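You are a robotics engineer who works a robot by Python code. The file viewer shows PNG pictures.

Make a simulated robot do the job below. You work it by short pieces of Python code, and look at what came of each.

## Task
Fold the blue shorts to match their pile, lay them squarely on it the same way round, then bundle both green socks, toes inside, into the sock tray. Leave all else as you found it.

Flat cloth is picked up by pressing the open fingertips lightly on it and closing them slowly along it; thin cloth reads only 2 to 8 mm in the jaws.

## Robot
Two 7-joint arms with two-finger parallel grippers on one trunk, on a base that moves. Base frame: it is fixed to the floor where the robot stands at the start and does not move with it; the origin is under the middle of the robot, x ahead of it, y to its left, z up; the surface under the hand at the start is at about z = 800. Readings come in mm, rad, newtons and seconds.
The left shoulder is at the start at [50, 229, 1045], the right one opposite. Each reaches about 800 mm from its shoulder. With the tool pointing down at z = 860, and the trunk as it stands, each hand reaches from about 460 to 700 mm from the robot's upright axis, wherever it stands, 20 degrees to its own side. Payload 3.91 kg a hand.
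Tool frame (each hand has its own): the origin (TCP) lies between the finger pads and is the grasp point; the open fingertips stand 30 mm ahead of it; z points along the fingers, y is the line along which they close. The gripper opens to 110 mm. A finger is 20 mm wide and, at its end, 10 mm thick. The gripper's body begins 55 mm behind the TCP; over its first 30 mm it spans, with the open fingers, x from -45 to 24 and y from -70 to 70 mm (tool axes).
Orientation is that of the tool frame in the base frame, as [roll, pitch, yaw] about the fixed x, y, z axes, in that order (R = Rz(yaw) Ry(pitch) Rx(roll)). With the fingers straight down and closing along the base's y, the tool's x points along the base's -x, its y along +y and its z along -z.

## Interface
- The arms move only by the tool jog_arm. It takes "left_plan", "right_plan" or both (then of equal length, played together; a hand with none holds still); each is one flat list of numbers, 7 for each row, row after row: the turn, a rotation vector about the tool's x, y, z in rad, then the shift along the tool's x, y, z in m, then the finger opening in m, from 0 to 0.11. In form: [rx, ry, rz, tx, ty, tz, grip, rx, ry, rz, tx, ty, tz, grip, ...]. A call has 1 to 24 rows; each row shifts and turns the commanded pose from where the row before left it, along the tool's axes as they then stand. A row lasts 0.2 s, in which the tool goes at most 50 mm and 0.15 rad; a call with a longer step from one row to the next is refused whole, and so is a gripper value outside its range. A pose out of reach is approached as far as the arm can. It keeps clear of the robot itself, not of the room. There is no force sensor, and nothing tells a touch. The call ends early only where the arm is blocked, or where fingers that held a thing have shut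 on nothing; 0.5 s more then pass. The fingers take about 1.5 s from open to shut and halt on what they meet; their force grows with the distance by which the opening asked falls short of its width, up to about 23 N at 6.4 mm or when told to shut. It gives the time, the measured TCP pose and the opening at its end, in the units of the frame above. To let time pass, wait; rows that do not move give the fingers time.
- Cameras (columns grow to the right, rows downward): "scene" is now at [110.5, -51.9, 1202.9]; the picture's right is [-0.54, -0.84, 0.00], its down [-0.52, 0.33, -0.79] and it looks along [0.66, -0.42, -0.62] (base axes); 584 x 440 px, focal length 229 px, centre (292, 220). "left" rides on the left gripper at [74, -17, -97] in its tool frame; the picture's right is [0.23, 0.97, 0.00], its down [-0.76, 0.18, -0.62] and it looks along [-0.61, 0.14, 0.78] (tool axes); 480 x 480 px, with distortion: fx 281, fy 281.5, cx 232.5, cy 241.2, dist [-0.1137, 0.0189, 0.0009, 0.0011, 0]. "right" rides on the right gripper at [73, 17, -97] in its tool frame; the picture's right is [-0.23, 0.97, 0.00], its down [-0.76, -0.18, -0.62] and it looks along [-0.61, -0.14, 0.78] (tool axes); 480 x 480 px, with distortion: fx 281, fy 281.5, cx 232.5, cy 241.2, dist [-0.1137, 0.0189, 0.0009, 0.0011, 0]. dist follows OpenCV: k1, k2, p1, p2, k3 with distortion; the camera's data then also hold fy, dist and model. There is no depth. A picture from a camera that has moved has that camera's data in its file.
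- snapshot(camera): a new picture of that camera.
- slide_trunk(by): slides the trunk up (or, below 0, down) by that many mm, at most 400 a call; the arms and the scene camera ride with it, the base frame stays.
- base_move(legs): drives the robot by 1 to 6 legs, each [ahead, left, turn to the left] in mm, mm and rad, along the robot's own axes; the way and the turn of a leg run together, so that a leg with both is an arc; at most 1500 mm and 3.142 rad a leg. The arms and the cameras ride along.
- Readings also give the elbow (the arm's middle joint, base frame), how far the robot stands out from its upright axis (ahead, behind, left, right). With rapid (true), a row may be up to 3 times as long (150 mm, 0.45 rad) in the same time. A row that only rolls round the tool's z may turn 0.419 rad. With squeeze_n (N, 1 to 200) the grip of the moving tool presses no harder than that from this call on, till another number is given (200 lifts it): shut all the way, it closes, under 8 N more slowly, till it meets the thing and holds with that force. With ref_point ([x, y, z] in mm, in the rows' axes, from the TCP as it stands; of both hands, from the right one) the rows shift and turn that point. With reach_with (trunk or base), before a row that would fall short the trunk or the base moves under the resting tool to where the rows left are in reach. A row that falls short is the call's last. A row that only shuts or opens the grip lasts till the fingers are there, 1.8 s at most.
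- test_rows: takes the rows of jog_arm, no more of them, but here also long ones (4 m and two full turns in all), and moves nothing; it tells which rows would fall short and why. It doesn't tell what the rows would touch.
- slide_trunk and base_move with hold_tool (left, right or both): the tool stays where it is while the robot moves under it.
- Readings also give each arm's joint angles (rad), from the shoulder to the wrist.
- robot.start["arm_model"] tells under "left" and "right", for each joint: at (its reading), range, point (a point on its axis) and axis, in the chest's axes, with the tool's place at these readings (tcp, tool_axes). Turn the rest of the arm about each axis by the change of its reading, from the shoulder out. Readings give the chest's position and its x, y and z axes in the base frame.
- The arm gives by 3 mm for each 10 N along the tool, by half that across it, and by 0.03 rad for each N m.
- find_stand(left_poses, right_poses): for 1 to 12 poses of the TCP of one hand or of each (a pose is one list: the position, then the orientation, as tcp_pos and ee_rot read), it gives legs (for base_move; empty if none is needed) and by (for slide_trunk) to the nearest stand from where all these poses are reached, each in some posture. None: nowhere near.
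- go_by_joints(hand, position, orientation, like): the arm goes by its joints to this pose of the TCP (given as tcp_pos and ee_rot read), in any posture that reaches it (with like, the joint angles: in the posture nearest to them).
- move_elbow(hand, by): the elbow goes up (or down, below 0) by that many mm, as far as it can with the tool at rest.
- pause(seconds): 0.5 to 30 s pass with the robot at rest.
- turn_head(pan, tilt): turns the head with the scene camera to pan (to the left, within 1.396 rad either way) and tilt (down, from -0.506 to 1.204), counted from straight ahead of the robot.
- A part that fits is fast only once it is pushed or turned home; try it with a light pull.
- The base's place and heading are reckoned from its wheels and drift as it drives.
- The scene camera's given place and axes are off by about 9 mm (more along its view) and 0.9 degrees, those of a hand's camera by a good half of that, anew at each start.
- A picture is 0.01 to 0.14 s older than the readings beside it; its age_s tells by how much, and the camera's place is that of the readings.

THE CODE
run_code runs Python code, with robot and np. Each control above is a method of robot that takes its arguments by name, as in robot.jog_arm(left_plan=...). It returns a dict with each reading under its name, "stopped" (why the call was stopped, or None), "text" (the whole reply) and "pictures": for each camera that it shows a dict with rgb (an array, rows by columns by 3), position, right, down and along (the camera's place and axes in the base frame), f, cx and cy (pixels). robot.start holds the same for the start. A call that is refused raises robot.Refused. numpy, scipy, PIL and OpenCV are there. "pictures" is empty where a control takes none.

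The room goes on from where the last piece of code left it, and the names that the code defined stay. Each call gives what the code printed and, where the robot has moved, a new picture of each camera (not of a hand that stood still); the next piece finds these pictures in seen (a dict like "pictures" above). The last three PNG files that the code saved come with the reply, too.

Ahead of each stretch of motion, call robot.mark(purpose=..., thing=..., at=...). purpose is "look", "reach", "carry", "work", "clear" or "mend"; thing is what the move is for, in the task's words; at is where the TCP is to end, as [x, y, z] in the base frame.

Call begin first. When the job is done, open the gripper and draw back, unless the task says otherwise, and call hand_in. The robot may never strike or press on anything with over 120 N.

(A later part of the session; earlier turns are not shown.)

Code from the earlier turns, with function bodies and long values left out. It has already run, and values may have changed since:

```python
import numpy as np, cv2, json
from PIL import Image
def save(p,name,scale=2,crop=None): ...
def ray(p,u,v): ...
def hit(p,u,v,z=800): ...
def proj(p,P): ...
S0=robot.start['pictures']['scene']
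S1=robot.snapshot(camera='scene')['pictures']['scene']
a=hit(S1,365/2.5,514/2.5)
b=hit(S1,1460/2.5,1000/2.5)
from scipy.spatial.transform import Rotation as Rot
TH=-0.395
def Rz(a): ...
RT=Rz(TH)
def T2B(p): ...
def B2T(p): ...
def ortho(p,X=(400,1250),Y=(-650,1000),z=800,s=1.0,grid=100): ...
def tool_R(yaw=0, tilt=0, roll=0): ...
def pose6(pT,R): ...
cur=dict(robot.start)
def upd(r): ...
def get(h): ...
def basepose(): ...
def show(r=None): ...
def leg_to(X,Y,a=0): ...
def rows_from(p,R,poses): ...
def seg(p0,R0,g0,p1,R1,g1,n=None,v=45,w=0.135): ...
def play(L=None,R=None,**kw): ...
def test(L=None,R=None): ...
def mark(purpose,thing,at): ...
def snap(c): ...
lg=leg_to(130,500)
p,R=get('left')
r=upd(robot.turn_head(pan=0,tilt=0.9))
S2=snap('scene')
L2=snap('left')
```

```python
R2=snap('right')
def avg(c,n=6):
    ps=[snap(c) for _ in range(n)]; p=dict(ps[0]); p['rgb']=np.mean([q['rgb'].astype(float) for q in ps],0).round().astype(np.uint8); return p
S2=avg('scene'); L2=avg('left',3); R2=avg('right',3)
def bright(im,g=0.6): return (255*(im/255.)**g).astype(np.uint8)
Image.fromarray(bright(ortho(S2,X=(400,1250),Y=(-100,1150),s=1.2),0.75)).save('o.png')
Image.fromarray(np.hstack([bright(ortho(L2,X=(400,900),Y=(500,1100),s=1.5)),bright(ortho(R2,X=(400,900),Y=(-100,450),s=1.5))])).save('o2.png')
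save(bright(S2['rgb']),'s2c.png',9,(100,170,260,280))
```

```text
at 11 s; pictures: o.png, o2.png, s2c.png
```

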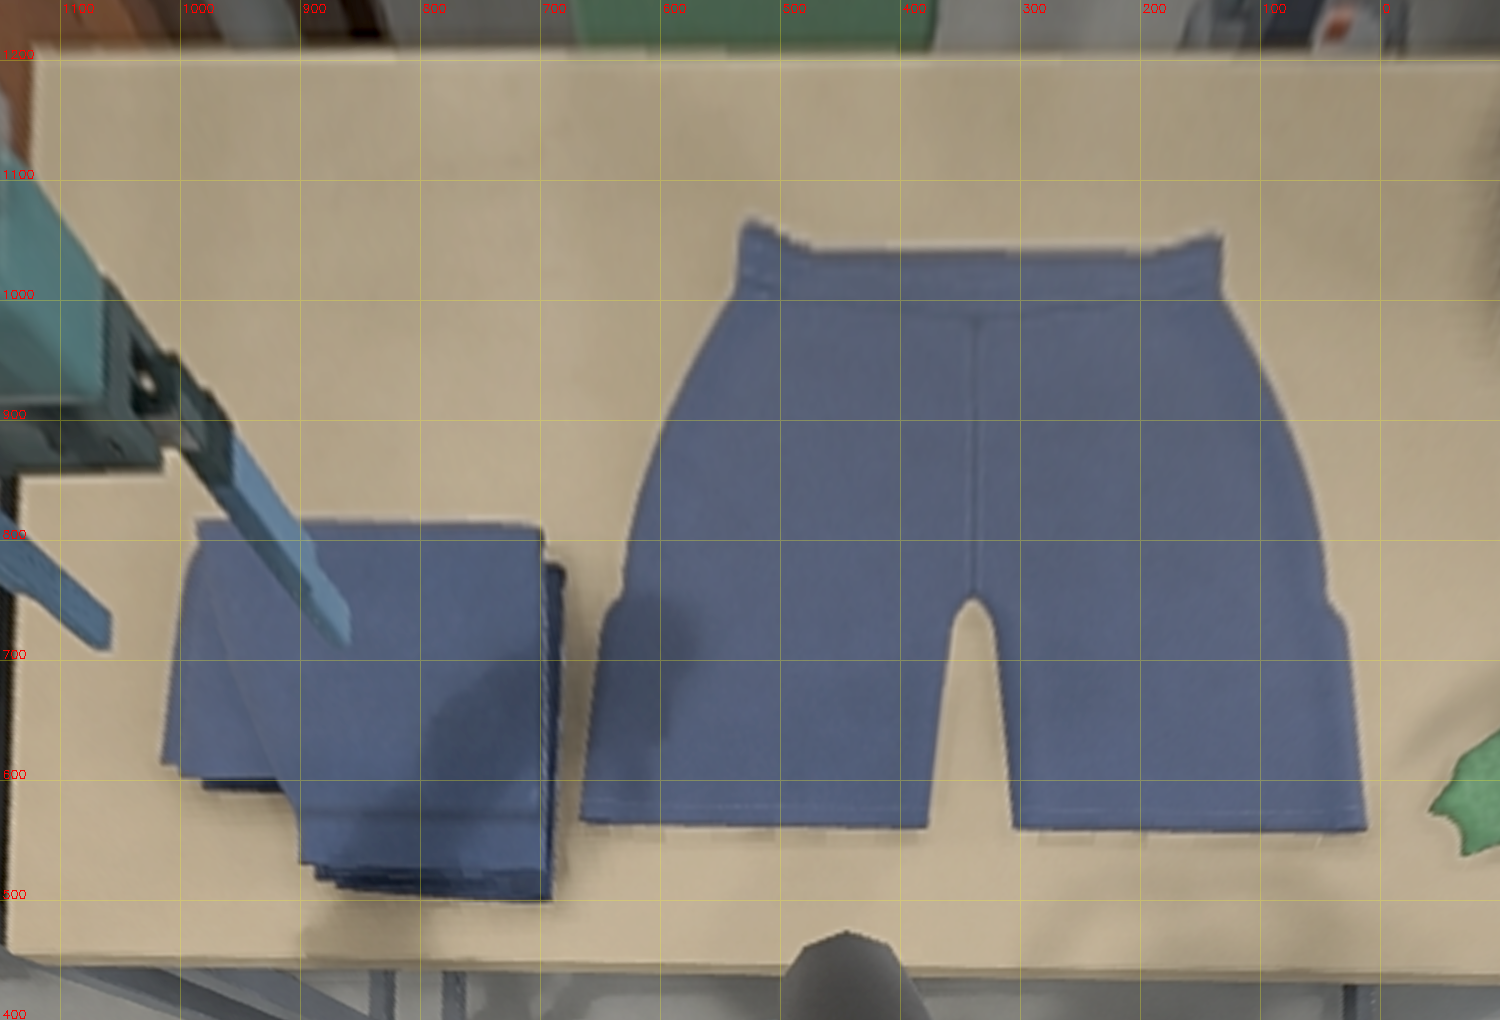

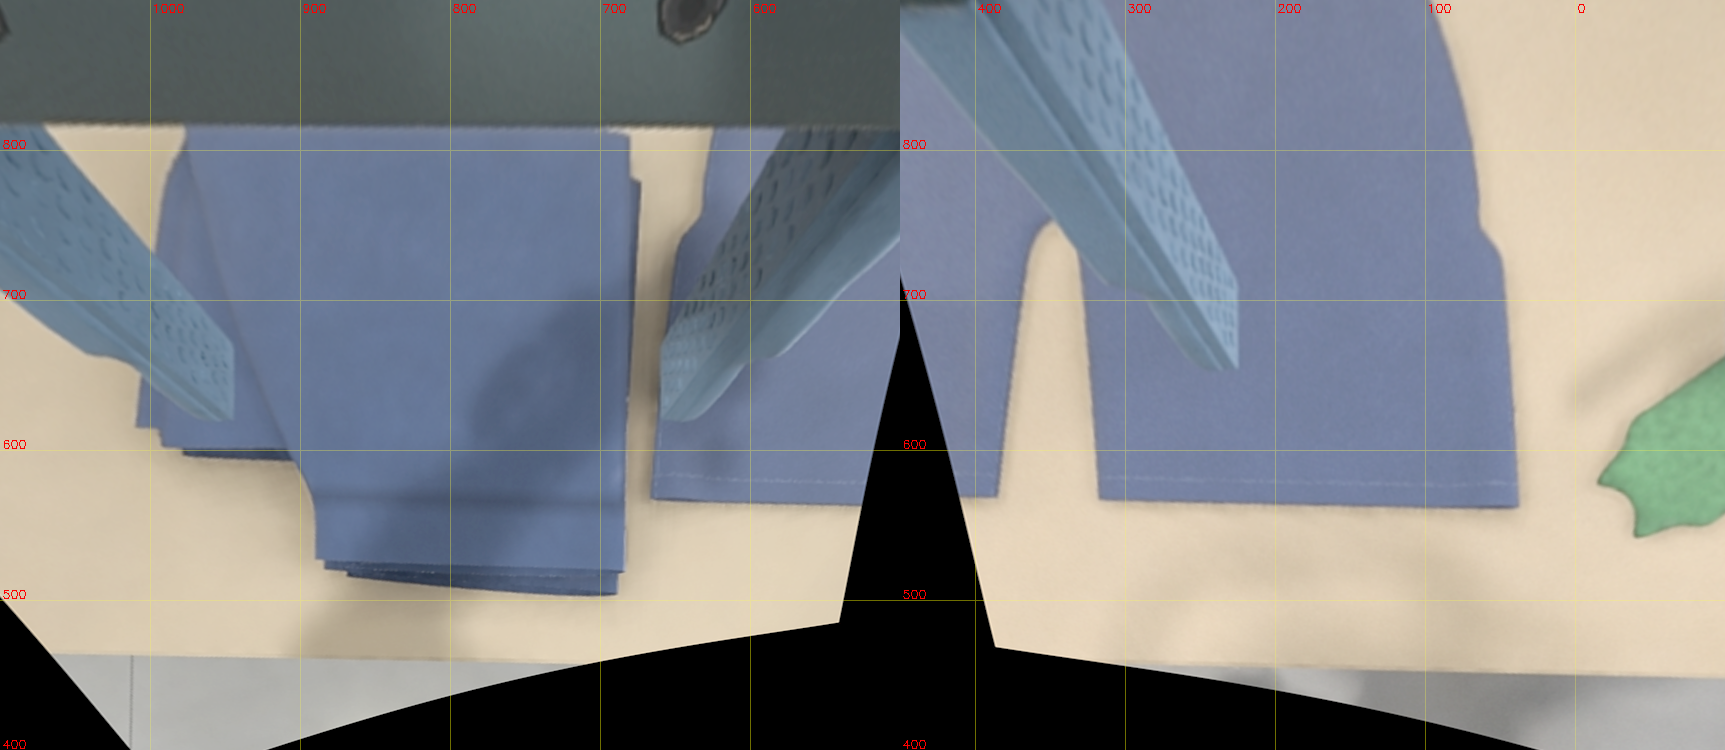

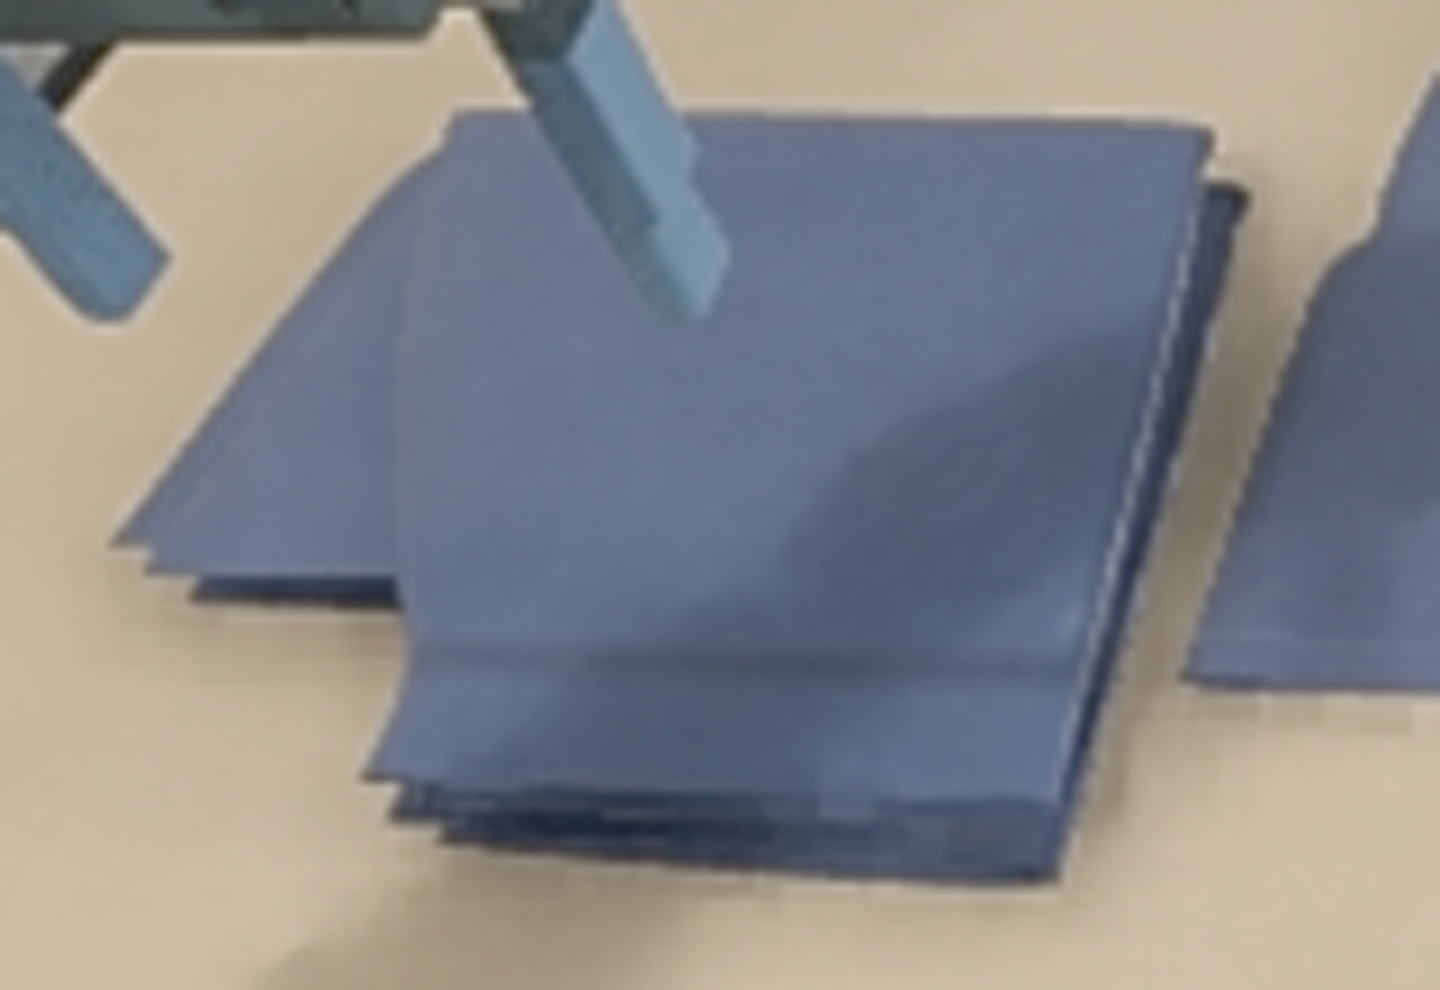

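```python
save(bright(S2['rgb']),'a.png',8,(270,130,420,210))
save(bright(R2['rgb']),'b.png',5,(0,80,300,320))
save(bright(L2['rgb']),'c.png',5,(90,30,400,310))
def tri(obs):
    A=np.zeros((3,3));b=np.zeros(3)
    for p,u,v in obs:
        d=ray(p,u,v); M=np.eye(3)-np.outer(d,d); A+=M; b+=M@p['position']
    P=np.linalg.solve(A,b)
    res=[np.linalg.norm(np.cross(P-p['position'],ray(p,u,v))) for p,u,v in obs]
    return B2T(P).round(1),np.round(res,1)
print('hemL',tri([(S2,580/2.5,614/2.5),(L2,303/2.5,269/2.5)]))
print('hemR',tri([(S2,1187/2.5,627/2.5),(R2,205,135)]))
print('hemRi',tri([(S2,912/2.5,623/2.5),(R2,412.5,97.5)]))
print('hemLi',tri([(S2,845/2.5,622/2.5),(R2,461,90)]))
print('pile top FL',tri([(S2,100+362/9,170+778/9),(L2,809/2.5,294/2.5)]))
print('pile top FR',tri([(S2,100+1060/9,170+803/9),(L2,350/2.5,158/2.5)]))
print('pile bot FR',tri([(S2,100+1058/9,170+880/9),(L2,366/2.5,122/2.5)]))
print('pile top hem',tri([(S2,100+110/9,170+546/9),(L2,941/2.5,514/2.5)]))
print('pile bot hem',tri([(S2,100+190/9,170+601/9),(L2,908/2.5,470/2.5)]))
print('pile top far R',tri([(S2,100+1212/9,170+130/9),(L2,326/2.5,660/2.5)]))
print('waistR',tri([(S2,963/2.5,359/2.5),(S0,540/2.5,414/2.5)]))
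print('waistL',tri([(S2,717/2.5,354/2.5),(S1,778/2.5,415/2.5)]))
print(B2T(S2['position']),RT.T@S2['along'])
```

```text
hemL (array([569.6, 665.2, 794.4]), array([0.6, 0.6]))
hemR (array([546.9,  40.3, 829.2]), array([8.3, 8.3]))
hemRi (array([559.1, 309.2, 809.4]), array([6.2, 6.2]))
hemLi (array([562. , 378.6, 803.9]), array([5.3, 5.3]))
pile top FL (array([523.3, 886.7, 813.8]), array([2.3, 2.3]))
pile top FR (array([516.8, 688.4, 813.2]), array([0.5, 0.5]))
pile bot FR (array([503.4, 689.8, 795. ]), array([1.9, 1.9]))
pile top hem (array([ 617.8, 1018. ,  793.2]), array([2.8, 2.8]))
pile bot hem (array([599.8, 987.4, 788.5]), array([2., 2.]))
pile top far R (array([784.5, 688.5, 822.2]), array([1.1, 1.1]))
waistR (array([1022.4,  144.8,  813.4]), array([5., 5.]))
waistL (array([1050.5,  526.7,  806.8]), array([0.3, 0.3]))
[ 235.13464129  497.05681815 1331.2       ] [ 0.62095247  0.00666047 -0.7839    ]
at 11 s; pictures: a.png, b.png, c.png
```

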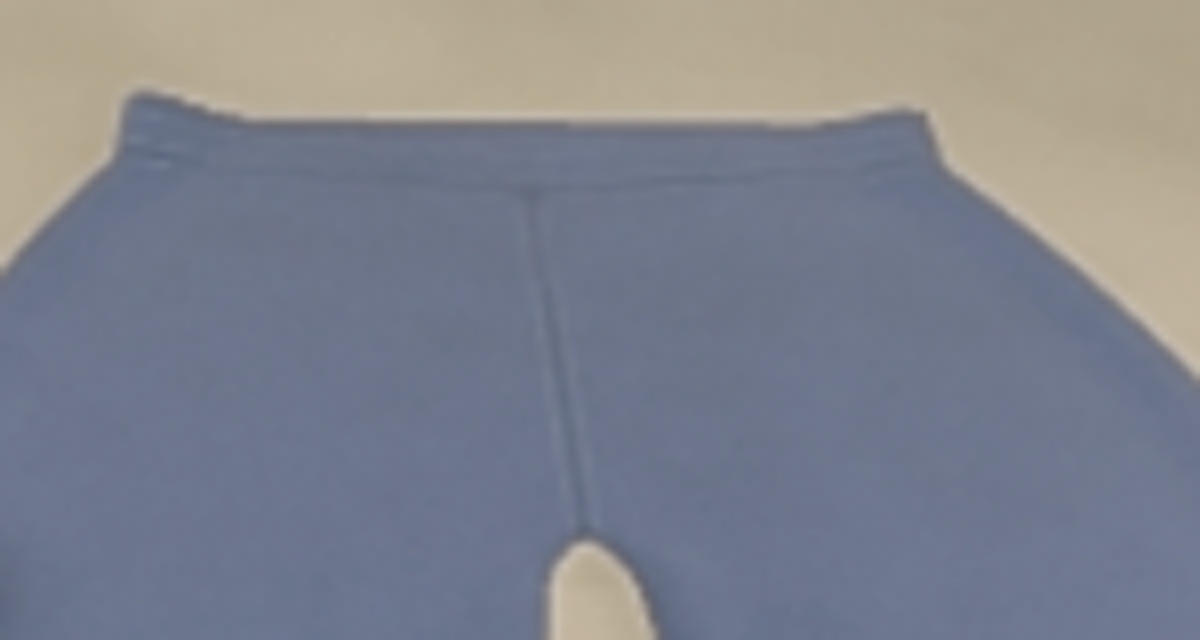

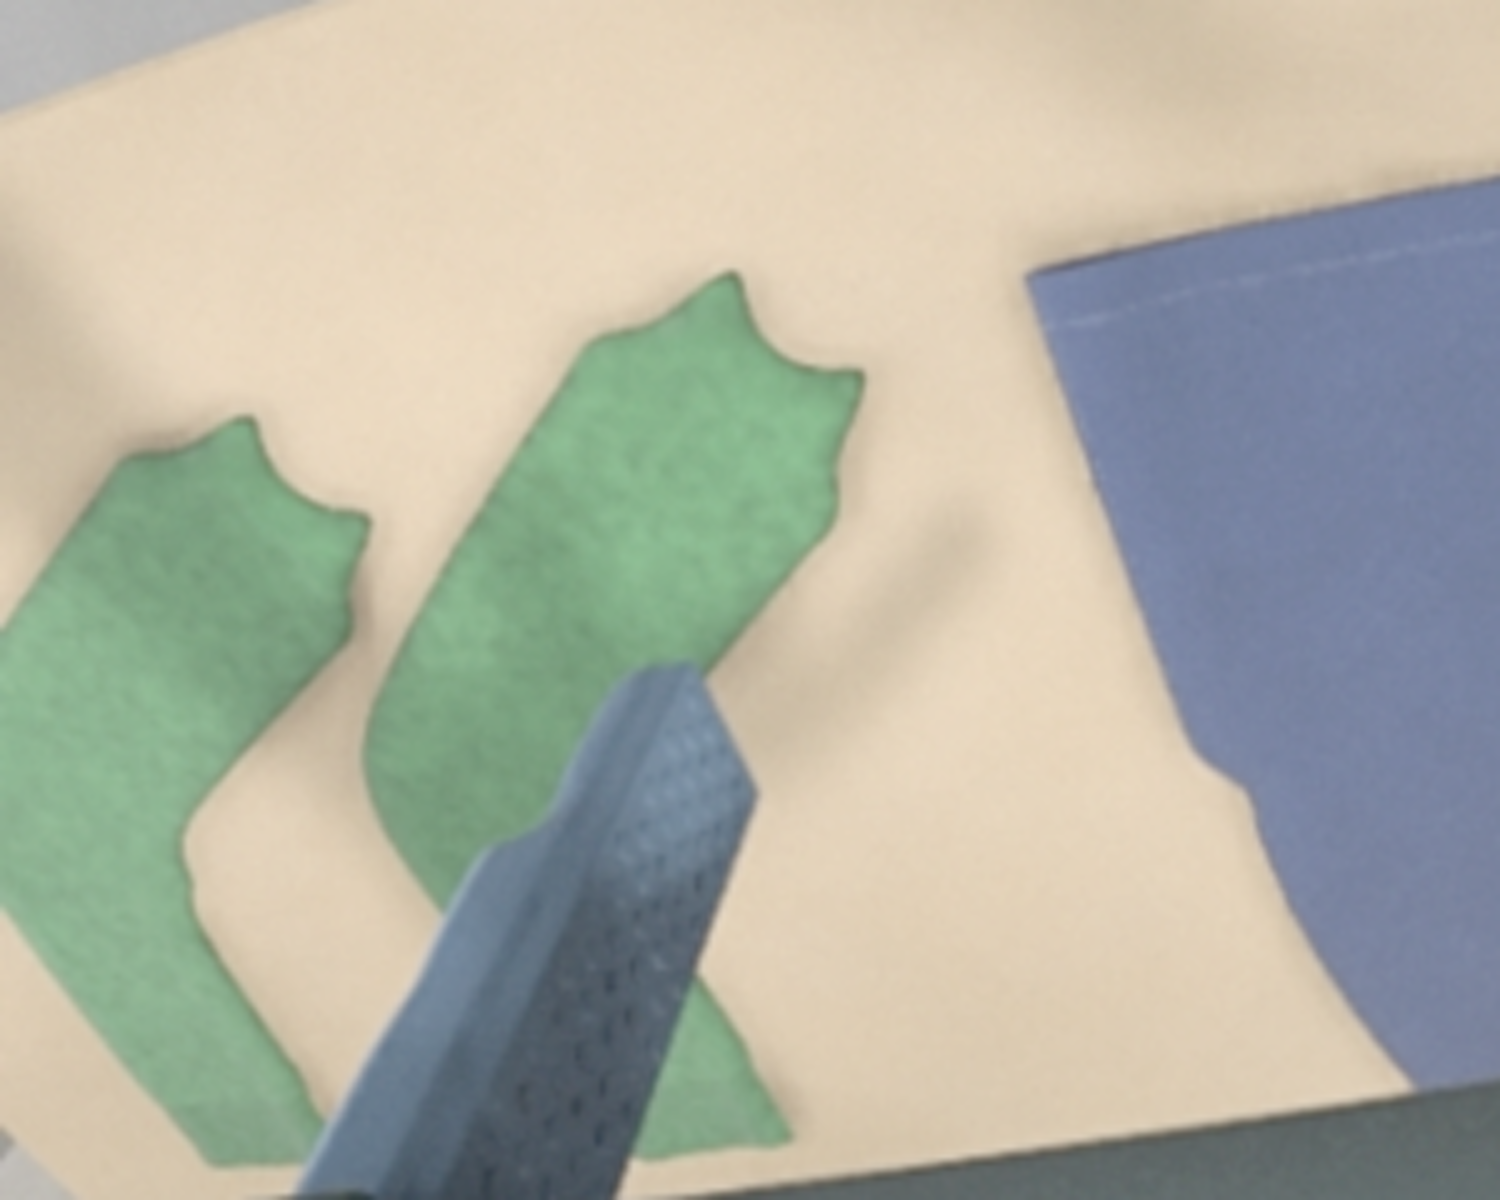

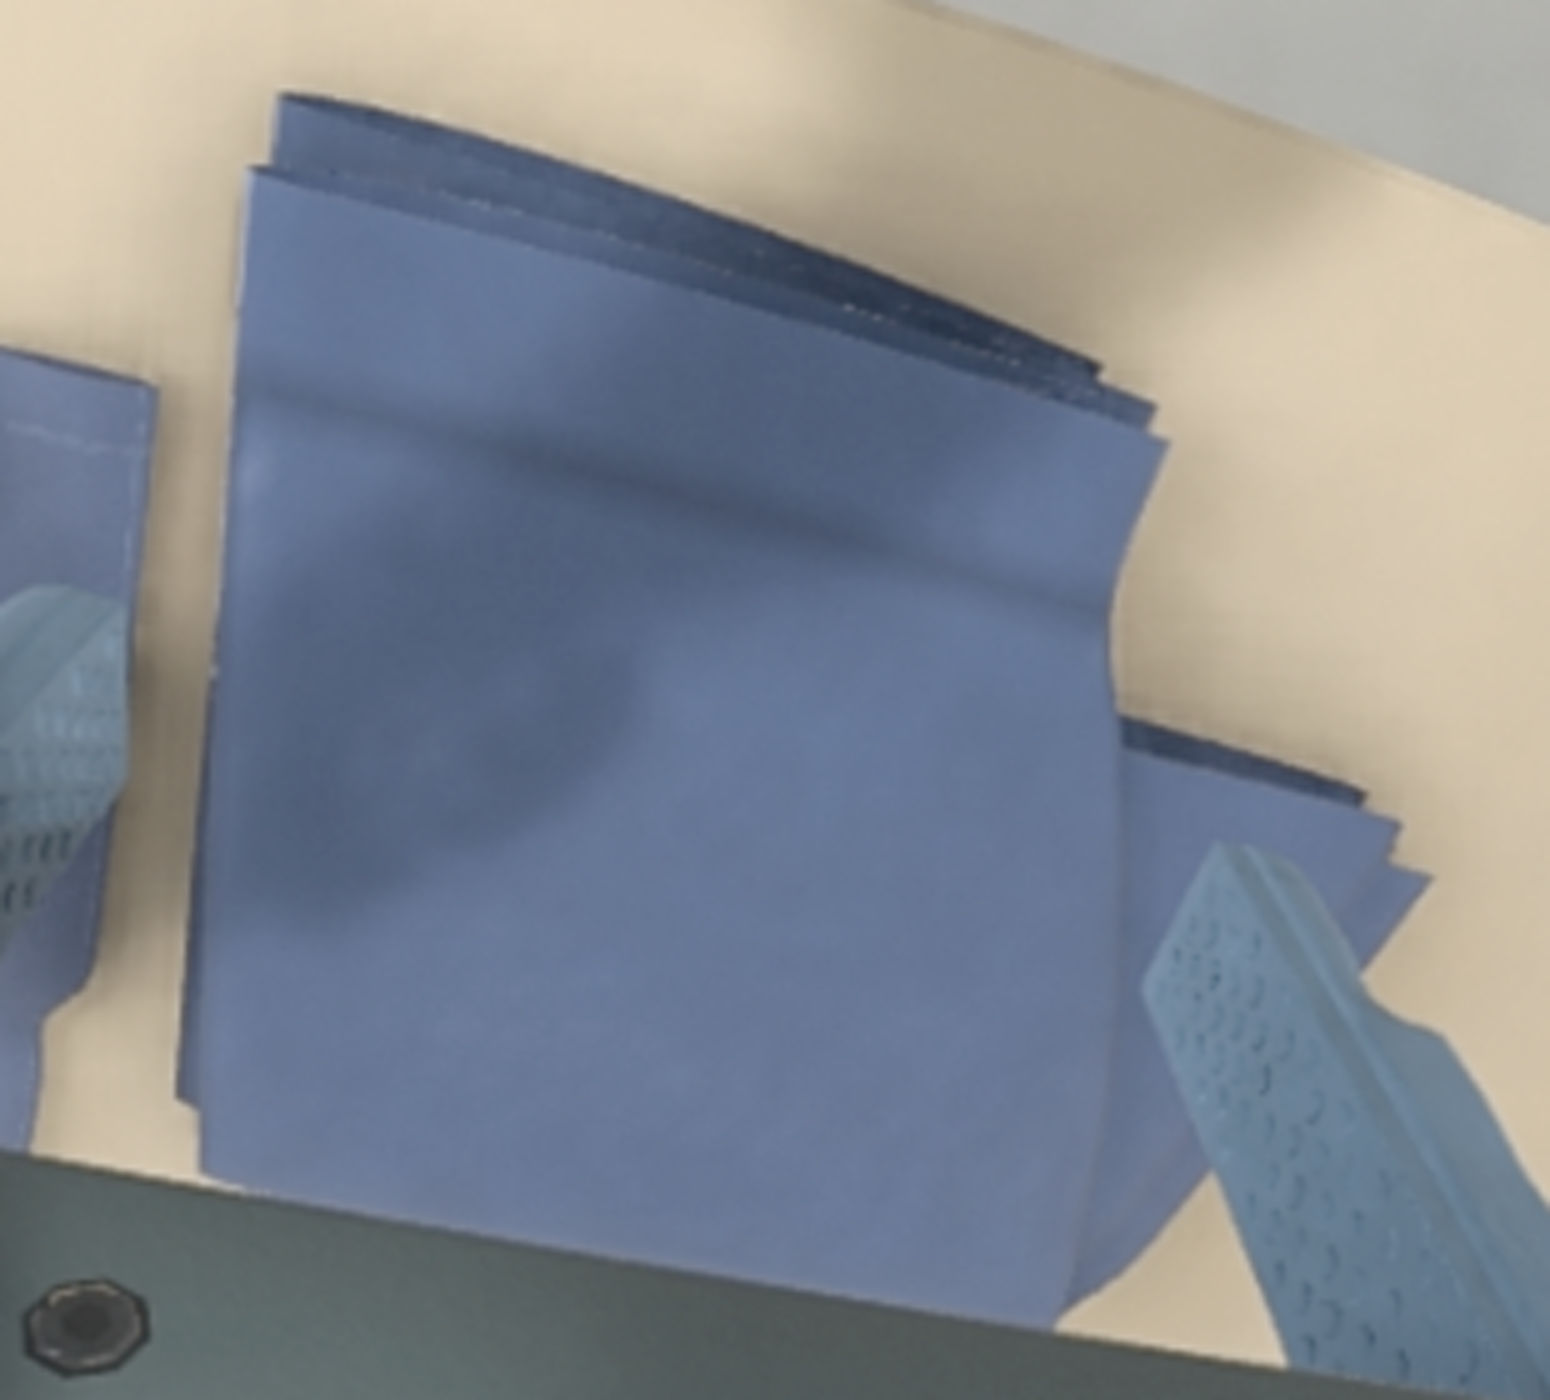

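```python
AM=robot.start['arm_model']
from scipy.optimize import least_squares
def rotm(a,t):
    K=np.array([[0,-a[2],a[1]],[a[2],0,-a[0]],[-a[1],a[0],0]]); return np.eye(3)+np.sin(t)*K+(1-np.cos(t))*K@K
MM={h:dict(at=np.array(m['at']),pt=np.array(m['point']),ax=np.array(m['axis'])/np.linalg.norm(m['axis'],axis=1)[:,None],tcp=np.array(m['tcp']),R=Rot.from_matrix(np.array(m['tool_axes']).T).as_matrix(),rng=np.array(m['range'])) for h,m in AM.items()}
def fk(h,q):
    m=MM[h]; R=np.eye(3); t=np.zeros(3); pts=[]
    for i in range(7):
        pts.append(R@m['pt'][i]+t)
        Ri=rotm(m['ax'][i],q[i]-m['at'][i]); ti=m['pt'][i]-Ri@m['pt'][i]
        t=R@ti+t; R=R@Ri
    return R@m['tcp']+t,R@m['R'],np.array(pts)
def to_chest(st,p,R=None):
    X,Y,a,z=st; Q=Rz(-a); pc=Q@(np.array(p,float)-[X,Y,z])
    return pc if R is None else (pc,Q@R)
def from_chest(st,p): X,Y,a,z=st; return np.array(p)@Rz(a).T+[X,Y,z]
def ik(h,st,p,R,q0,wreg=1.0):
    pc,Rc=to_chest(st,p,R); m=MM[h]; q0=np.clip(q0,m['rng'][:,0]+.03,m['rng'][:,1]-.03)
    def f(q):
        a,b,_=fk(h,q); return np.r_[a-pc,200*Rot.from_matrix(Rc.T@b).as_rotvec(),wreg*(q-q0)]
    s=least_squares(f,q0,bounds=(m['rng'][:,0]+.02,m['rng'][:,1]-.02))
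    return s.x,np.linalg.norm(s.fun[:6])
def stand(): return (*basepose(),cur['chest position'][2])
for h in('left','right'):
    a,b,pts=fk(h,cur[h+'_joint angles']); print(from_chest(stand(),a).round(1),get(h)[0].round(1),np.abs(Rz(stand()[2])@b-get(h)[1]).max())
    print(max(np.linalg.norm(fk(h,[1,1,0,x,0,0,0])[2][5]-fk(h,[1,1,0,x,0,0,0])[2][1]) for x in np.arange(0.035,.5,.01)),[(x,round(np.linalg.norm(fk(h,[1,1,0,x,0,0,0])[2][5]-fk(h,[1,1,0,x,0,0,0])[2][1]))) for x in (0.035,0.2,0.4,0.6,2.5)])
def stand_from(r):
    if r['legs'] is None: return None
    x,y,a=basepose()
    for l in r['legs']:
        d=Rz(a)@[l[0],l[1],0]; x+=d[0];y+=d[1];a+=l[2]
    return np.round([x,y,a,r['by']],2)
for X in (850,900,950,1000,1030,1060,1100):
    r=robot.find_stand(right_poses=[pose6([X,400,830],tool_R(0,0))]); print('one',X,stand_from(r))
for X in (900,950,1000,1030,1060):
  for tilt in (0.4,0.7):
    r=robot.find_stand(left_poses=[pose6([X,560,826],tool_R(0,tilt))],right_poses=[pose6([X,400,826],tool_R(0,tilt))]); print('two',X,tilt,stand_from(r))
```

```text
[ 544.3  785.4 1029.9] [ 544.4  790.1 1030.9] 0.0026168158209607744
611.3608099441504 [(0.035, 611), (0.2, 611), (0.4, 606), (0.6, 595), (2.5, 230)]
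[ 525.1   81.1 1085.6] [ 527.1   86.3 1086.4] 0.003810065786312561
611.3781179193634 [(0.035, 611), (0.2, 611), (0.4, 606), (0.6, 595), (2.5, 231)]
one 850 [ 2.7172e+02  4.9271e+02  2.7000e-01 -1.0000e+02]
one 900 [ 196.72  492.26    1.05 -100.  ]
one 950 [ 271.72  492.71    1.05 -300.  ]
one 1000 [ 271.72  492.71    1.05 -300.  ]
one 1030 [ 271.72  492.71    1.05 -300.  ]
one 1060 [ 271.72  492.71    1.05 -300.  ]
one 1100 None
two 900 0.4 [ 2.7172e+02  4.9271e+02  1.0000e-02 -2.0000e+02]
two 900 0.7 [ 2.7172e+02  4.9271e+02  1.0000e-02 -2.0000e+02]
two 950 0.4 [ 2.7172e+02  4.9271e+02  1.0000e-02 -2.0000e+02]
two 950 0.7 [ 2.7172e+02  4.9271e+02  1.0000e-02 -2.0000e+02]
two 1000 0.4 None
two 1000 0.7 None
two 1030 0.4 None
two 1030 0.7 None
two 1060 0.4 None
two 1060 0.7 None
at 11 s; pictures: scene
```

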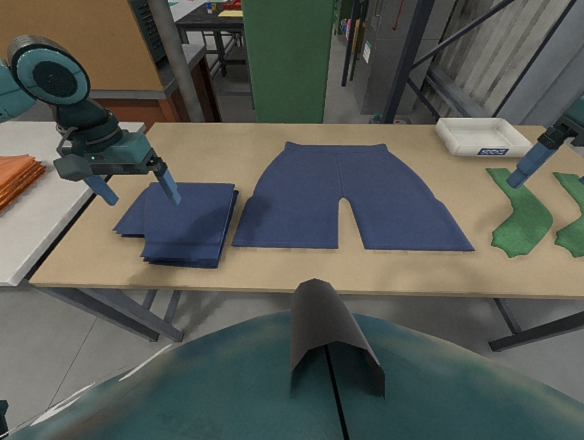

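```python
def stand():
    c=B2T(cur['chest position']); ax=np.array(cur['chest axes']); return (c[0],c[1],basepose()[2],c[2])
def segdist(a,b,c,d):
    t=np.linspace(0,1,15)[:,None]; A=a+(b-a)*t; C=c+(d-c)*t
    return np.min(np.linalg.norm(A[:,None]-C[None],axis=2))
def links(h,st,q):
    t,R,p=fk(h,q); P=from_chest(st,np.array([p[1],p[3],p[5],t])); return P
def clear(st,ql,qr):
    A=links('left',st,ql);B=links('right',st,qr)
    return min(segdist(A[i],A[i+1],B[j],B[j+1]) for i in range(3) for j in range(3))
def tcp_of(F,R): return np.array(F,float)-30*R[:,2]
qL=np.array(cur['left_joint angles']); qR=np.array(cur['right_joint angles'])
for st in [(285,-20,0.5,1080),(285,-60,0.7,1080),(285,-100,0.8,1080),(285,-60,0.7,1120),(270,-60,0.9,1080)]:
  for yaw,tilt in [(0.5,0.2),(0.5,0.35),(0.5,0.5)]:
    Rr=tool_R(yaw,tilt); Rl=tool_R(0,0)
    qr,er=ik('right',st,tcp_of([1020,175,802],Rr),Rr,qR); ql,el=ik('left',st,tcp_of([585,60,802],Rl),Rl,qL)
    print(st,yaw,tilt,'R',qr.round(2),round(er,1),'L',ql.round(2),round(el,1),'clr',round(clear(st,ql,qr)))
```

```text
(285, -20, 0.5, 1080) 0.5 0.2 R [ 1.47 -0.   -1.63  0.14 -1.57  1.17 -2.98] 28.5 L [ 1.4   0.04 -1.61  1.86  1.39 -1.57  1.32] 0.0 clr 141
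(285, -20, 0.5, 1080) 0.5 0.35 R [ 1.46 -0.01 -1.62  0.13 -1.6   1.09 -2.98] 5.9 L [ 1.4   0.04 -1.61  1.86  1.39 -1.57  1.32] 0.0 clr 138
(285, -20, 0.5, 1080) 0.5 0.5 R [ 1.45  0.24 -1.63  0.65 -1.81  0.97 -2.64] 0.0 L [ 1.4   0.04 -1.61  1.86  1.39 -1.57  1.32] 0.0 clr 199
(285, -60, 0.7, 1080) 0.5 0.2 R [ 1.47  0.15 -1.61  0.13 -1.57  1.23 -2.96] 11.1 L [ 1.41 -0.04 -1.62  1.75  1.41 -1.55  1.1 ] 0.0 clr 154
(285, -60, 0.7, 1080) 0.5 0.35 R [ 1.46  0.37 -1.62  0.58 -1.71  1.12 -2.68] 0.0 L [ 1.41 -0.04 -1.62  1.75  1.41 -1.55  1.1 ] 0.0 clr 203
(285, -60, 0.7, 1080) 0.5 0.5 R [ 1.44  0.51 -1.62  0.89 -1.9   1.01 -2.45] 0.0 L [ 1.41 -0.04 -1.62  1.75  1.41 -1.55  1.1 ] 0.0 clr 230
(285, -100, 0.8, 1080) 0.5 0.2 R [ 1.47  0.22 -1.61  0.13 -1.58  1.23 -2.91] 12.2 L [ 1.42 -0.04 -1.62  1.69  1.42 -1.54  0.94] 0.0 clr 168
(285, -100, 0.8, 1080) 0.5 0.35 R [ 1.46  0.42 -1.62  0.56 -1.71  1.13 -2.65] 0.0 L [ 1.42 -0.04 -1.62  1.69  1.42 -1.54  0.94] 0.0 clr 215
(285, -100, 0.8, 1080) 0.5 0.5 R [ 1.44  0.56 -1.63  0.87 -1.91  1.01 -2.41] 0.0 L [ 1.42 -0.04 -1.62  1.69  1.42 -1.54  0.94] 0.0 clr 244
(285, -60, 0.7, 1120) 0.5 0.2 R [ 1.4   0.15 -1.61  0.13 -1.57  1.15 -2.95] 15.2 L [ 1.33 -0.04 -1.67  1.71  1.32 -1.52  1.08] 0.0 clr 161
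(285, -60, 0.7, 1120) 0.5 0.35 R [ 1.4   0.32 -1.62  0.48 -1.69  1.05 -2.73] 0.0 L [ 1.33 -0.04 -1.67  1.71  1.32 -1.52  1.08] 0.0 clr 198
(285, -60, 0.7, 1120) 0.5 0.5 R [ 1.38  0.48 -1.64  0.82 -1.91  0.93 -2.45] 0.0 L [ 1.33 -0.04 -1.67  1.71  1.32 -1.52  1.08] 0.0 clr 230
(270, -60, 0.9, 1080) 0.5 0.2 R [ 1.47  0.62 -1.59  0.57 -1.62  1.27 -2.77] 0.0 L [ 1.42 -0.28 -1.64  1.51  1.43 -1.54  0.9 ] 0.0 clr 180
(270, -60, 0.9, 1080) 0.5 0.35 R [ 1.45  0.77 -1.61  0.91 -1.76  1.13 -2.55] 0.0 L [ 1.42 -0.28 -1.64  1.51  1.43 -1.54  0.9 ] 0.0 clr 205
(270, -60, 0.9, 1080) 0.5 0.5 R [ 1.42  0.87 -1.61  1.12 -1.94  1.01 -2.36] 0.0 L [ 1.42 -0.28 -1.64  1.51  1.43 -1.54  0.9 ] 0.0 clr 218
at 11 s; pictures: none, as the robot has not moved
```

```python
def R_from(z,y):
    z=np.array(z,float); z/=np.linalg.norm(z); y=np.array(y,float); y-=z*(y@z); y/=np.linalg.norm(y); return np.stack([np.cross(y,z),y,z],1)
def RX(a): return Rot.from_euler('x',a).as_matrix()
Y0=341
for st in [(278,-90,0.85,1060),(278,-60,0.95,1060),(278,-120,1.0,1060)]:
  Rr=tool_R(0.45,0.35); Rl=tool_R(0.1,0)
  qr,er=ik('right',st,tcp_of([1020,190,802],Rr),Rr,qR); ql,el=ik('left',st,tcp_of([585,70,802],Rl),Rl,qL)
  print(st,'R',qr.round(2),round(er,1),'L',ql.round(2),round(el,1),'clr',round(clear(st,ql,qr)))
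  for dw,dh in [(105,200),(105,230)]:
    Rr=tool_R(0.45,0.5)
    qr1,er=ik('right',st,tcp_of([1015,Y0-dw,900],Rr),Rr,qr); ql1,el=ik('left',st,tcp_of([590,Y0-dh,940],Rl),Rl,ql)
    th=2*np.arctan((dh-dw)/425); Xc=1015+dw/np.tan(th/2)
    b=np.array([Xc,Y0,0])+Rz(-th)@(np.array([st[0],st[1],0])-[Xc,Y0,0]); st2=(b[0],b[1],st[2]-th,st[3])
    print('  lift',qr1.round(2),round(er,1),ql1.round(2),round(el,1),'st2',np.round(st2,2))
    for tilt,roll in [(0.5,0.3),(0.7,0.3),(0.7,0.6),(0.85,0.6)]:
        Rr2=RX(-roll)@tool_R(0,tilt); Rl2=RX(-0.7)@tool_R(0,0)
        qr2,er=ik('right',st2,tcp_of([1020,500,820],Rr2),Rr2,qr1); ql2,el=ik('left',st2,tcp_of([585,620,820],Rl2),Rl2,ql1)
        print('     ',tilt,roll,Rr2[:,2].round(2),qr2.round(2),round(er,1),ql2.round(2),round(el,1),round(clear(st2,ql2,qr2)))
```

```text
(278, -90, 0.85, 1060) R [ 1.5   0.49 -1.62  0.61 -1.72  1.17 -2.58] 0.0 L [ 1.46 -0.11 -1.6   1.63  1.46 -1.56  0.99] 0.0 clr 210
  lift [ 1.65  0.45 -1.64  0.67 -1.8   1.2  -2.46] 0.0 [ 1.68  0.01 -1.37  1.55  1.67 -1.78  0.82] 0.0 st2 [2.0934e+02 4.6483e+02 4.1000e-01 1.0600e+03]
      0.5 0.3 [ 0.48 -0.26 -0.84] [ 1.49  0.02 -1.75  0.13 -1.93  1.13 -2.56] 19.2 [ 1.13  0.54 -1.22  1.7   1.78 -1.29  0.62] 0.0 286
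      0.7 0.3 [ 0.64 -0.23 -0.73] [ 1.5   0.14 -1.85  0.44 -2.07  1.07 -2.29] 0.0 [ 1.13  0.54 -1.22  1.7   1.78 -1.29  0.62] 0.0 297
      0.7 0.6 [ 0.64 -0.43 -0.63] [ 1.43 -0.07 -1.94  0.13 -2.14  1.12 -2.48] 13.4 [ 1.13  0.54 -1.22  1.7   1.78 -1.29  0.62] 0.0 242
      0.85 0.6 [ 0.75 -0.37 -0.54] [ 1.45  0.05 -2.01  0.4  -2.25  1.11 -2.27] 0.0 [ 1.13  0.54 -1.22  1.7   1.78 -1.29  0.62] 0.0 254
  lift [ 1.65  0.45 -1.64  0.67 -1.8   1.2  -2.46] 0.0 [ 1.68 -0.06 -1.36  1.56  1.68 -1.77  0.89] 0.0 st2 [2.1886e+02 5.7092e+02 2.8000e-01 1.0600e+03]
      0.5 0.3 [ 0.48 -0.26 -0.84] [ 1.49  0.03 -1.74  0.13 -1.9   1.11 -2.7 ] 5.2 [ 1.11  0.51 -1.27  1.89  1.59 -1.16  0.96] 0.0 258
      0.7 0.3 [ 0.64 -0.23 -0.73] [ 1.53  0.3  -1.84  0.73 -2.13  1.05 -2.28] 0.0 [ 1.11  0.51 -1.27  1.89  1.59 -1.16  0.96] 0.0 299
      0.7 0.6 [ 0.64 -0.43 -0.63] [ 1.49  0.09 -1.96  0.45 -2.17  1.14 -2.42] 0.0 [ 1.11  0.51 -1.27  1.89  1.59 -1.16  0.96] 0.0 250
      0.85 0.6 [ 0.75 -0.37 -0.54] [ 1.51  0.23 -1.99  0.77 -2.37  1.11 -2.19] 0.0 [ 1.11  0.51 -1.27  1.89  1.59 -1.16  0.96] 0.0 262
(278, -60, 0.95, 1060) R [ 1.49  0.84 -1.61  0.99 -1.79  1.19 -2.44] 0.0 L [ 1.46 -0.29 -1.61  1.53  1.46 -1.56  0.97] 0.0 clr 206
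  lift [ 1.65  0.79 -1.6   1.05 -1.89  1.26 -2.33] 0.0 [ 1.68 -0.17 -1.35  1.46  1.66 -1.78  0.81] 0.0 st2 [2.2211e+02 4.9197e+02 5.1000e-01 1.0600e+03]
      0.5 0.3 [ 0.48 -0.26 -0.84] [ 1.53  0.4  -1.74  0.65 -2.02  1.28 -2.34] 0.0 [ 1.12  0.38 -1.23  1.67  1.72 -1.32  0.66] 0.0 330
      0.7 0.3 [ 0.64 -0.23 -0.73] [ 1.53  0.54 -1.78  0.97 -2.24  1.21 -2.09] 0.0 [ 1.12  0.38 -1.23  1.67  1.72 -1.32  0.66] 0.0 323
      0.7 0.6 [ 0.64 -0.43 -0.63] [ 1.51  0.36 -1.9   0.76 -2.27  1.33 -2.22] 0.0 [ 1.12  0.38 -1.23  1.67  1.72 -1.32  0.66] 0.0 289
      0.85 0.6 [ 0.75 -0.37 -0.54] [ 1.51  0.45 -1.93  0.96 -2.44  1.3  -2.07] 0.0 [ 1.12  0.38 -1.23  1.67  1.72 -1.32  0.66] 0.0 281
  lift [ 1.65  0.79 -1.6   1.05 -1.89  1.26 -2.33] 0.0 [ 1.68 -0.23 -1.35  1.47  1.66 -1.78  0.87] 0.0 st2 [2.3510e+02 5.9615e+02 3.8000e-01 1.0600e+03]
      0.5 0.3 [ 0.48 -0.26 -0.84] [ 1.54  0.51 -1.74  0.85 -2.04  1.24 -2.37] 0.0 [ 1.1   0.33 -1.28  1.85  1.53 -1.2   1.  ] 0.0 324
      0.7 0.3 [ 0.64 -0.23 -0.73] [ 1.53  0.63 -1.77  1.11 -2.27  1.15 -2.15] 0.0 [ 1.1   0.33 -1.28  1.85  1.53 -1.2   1.  ] 0.0 317
      0.7 0.6 [ 0.64 -0.43 -0.63] [ 1.54  0.48 -1.9   0.98 -2.33  1.29 -2.22] 0.0 [ 1.1   0.33 -1.28  1.85  1.53 -1.2   1.  ] 0.0 287
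      0.85 0.6 [ 0.75 -0.37 -0.54] [ 1.52  0.56 -1.91  1.14 -2.51  1.25 -2.09] 0.0 [ 1.1   0.33 -1.28  1.85  1.53 -1.2   1.  ] 0.0 278
(278, -120, 1.0, 1060) R [ 1.5   0.7  -1.62  0.76 -1.75  1.18 -2.48] 0.0 L [ 1.47 -0.21 -1.6   1.49  1.47 -1.55  0.81] 0.0 clr 225
  lift [ 1.65  0.65 -1.63  0.8  -1.85  1.23 -2.38] 0.0 [ 1.69 -0.12 -1.38  1.37  1.65 -1.77  0.62] 0.0 st2 [1.9656e+02 4.3769e+02 5.6000e-01 1.0600e+03]
      0.5 0.3 [ 0.48 -0.26 -0.84] [ 1.49  0.15 -1.72  0.13 -1.95  1.16 -2.55] 11.2 [ 1.18  0.33 -1.23  1.44  1.8  -1.4   0.45] 0.0 289
      0.7 0.3 [ 0.64 -0.23 -0.73] [ 1.51  0.36 -1.83  0.61 -2.13  1.13 -2.2 ] 0.0 [ 1.18  0.33 -1.23  1.44  1.8  -1.4   0.45] 0.0 311
      0.7 0.6 [ 0.64 -0.43 -0.63] [ 1.43  0.06 -1.92  0.13 -2.15  1.16 -2.46] 6.1 [ 1.18  0.33 -1.23  1.44  1.8  -1.4   0.45] 0.0 245
      0.85 0.6 [ 0.75 -0.37 -0.54] [ 1.48  0.26 -1.98  0.57 -2.31  1.19 -2.18] 0.0 [ 1.18  0.33 -1.23  1.44  1.8  -1.4   0.45] 0.0 267
  lift [ 1.65  0.65 -1.63  0.8  -1.85  1.23 -2.38] 0.0 [ 1.69 -0.17 -1.37  1.4   1.66 -1.77  0.69] 0.0 st2 [2.0262e+02 5.4570e+02 4.3000e-01 1.0600e+03]
      0.5 0.3 [ 0.48 -0.26 -0.84] [ 1.51  0.26 -1.74  0.35 -1.95  1.17 -2.57] 0.0 [ 1.14  0.33 -1.27  1.68  1.66 -1.24  0.78] 0.0 287
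      0.7 0.3 [ 0.64 -0.23 -0.73] [ 1.53  0.48 -1.81  0.83 -2.18  1.09 -2.21] 0.0 [ 1.14  0.33 -1.27  1.68  1.66 -1.24  0.78] 0.0 308
      0.7 0.6 [ 0.64 -0.43 -0.63] [ 1.5   0.29 -1.93  0.61 -2.22  1.2  -2.33] 0.0 [ 1.14  0.33 -1.27  1.68  1.66 -1.24  0.78] 0.0 267
      0.85 0.6 [ 0.75 -0.37 -0.54] [ 1.51  0.41 -1.96  0.86 -2.41  1.17 -2.15] 0.0 [ 1.14  0.33 -1.27  1.68  1.66 -1.24  0.78] 0.0 269
at 11 s; pictures: none, as the robot has not moved
```

```python
mark('reach','blue shorts',[1010,185,900])
r=upd(robot.slide_trunk(by=-125))
lg=leg_to(272,-70,0.92); print(lg)
r=upd(robot.base_move(legs=[lg])); show(r); print(r['text'])
r=upd(robot.turn_head(pan=-0.35,tilt=0.75))
S3=avg('scene',3); R3=snap('right')
save(S3,'s.png',2.5)
Image.fromarray(np.vstack([bright(ortho(S3,X=(400,1150),Y=(-500,800),s=1.0),0.75),bright(ortho(R3,X=(400,1150),Y=(-500,800),s=1.0),0.75)])).save('o.png')
```

```text
[-120.62088269945099, -590.107978702649, 0.914]
STOPPED stopped in leg 1: the robot was blocked (the scanner: something stands in the base's way); the commanded pose is now the measured one
left [310.9 471.8 906.2] z [ 0. -0. -1.] y [-0.75  0.66 -0.  ] gap 110.1 q [1.56, 1.105, -1.477, 1.929, 1.599, -1.649, 0.82]
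right [827.4  -7.5 960.9] z [-0.   -0.01 -1.  ] y [-0.75  0.66 -0.  ] gap 110.1 q [1.768, 1.361, -1.541, 1.822, -1.475, 1.785, -2.669]
base [249.639 -41.102   0.856] chest z 1070.7 t 23.1
clock: 23.1
left_tcp_pos: [468.5, 315.8, 906.2]
left_ee_rot: [-3.138, 0.002, -2.683]
left_finger_gap: 110.1
left_joint angles: [1.56, 1.105, -1.477, 1.929, 1.599, -1.649, 0.82]
left_elbow: [181.0, 403.0, 1071.0]
right_tcp_pos: [760.8, -325.3, 960.9]
right_ee_rot: [-3.138, -0.007, -2.682]
right_finger_gap: 110.1
right_joint angles: [1.768, 1.361, -1.541, 1.822, -1.475, 1.785, -2.669]
right_elbow: [570.9, -547.9, 1088.1]
trunk travel left (down, up): [-291.0, 212.0]
robot x, y, heading: [214.6, -134.0, 0.461]
stands out: [470.0, 300.0, 560.0, 590.0]
chest position: [217.5, -133.6, 1070.7]
chest axes: [[0.8955, 0.4451, 0.0], [-0.4451, 0.8955, 0.0], [0.0, 0.0, 1.0]]
head pan, tilt: [0.002, 0.901]
stopped in leg 1: the robot was blocked (the scanner: something stands in the base's way); the commanded pose is now the measured one
at 24 s; pictures: scene, right, left, s.png, o.png
```

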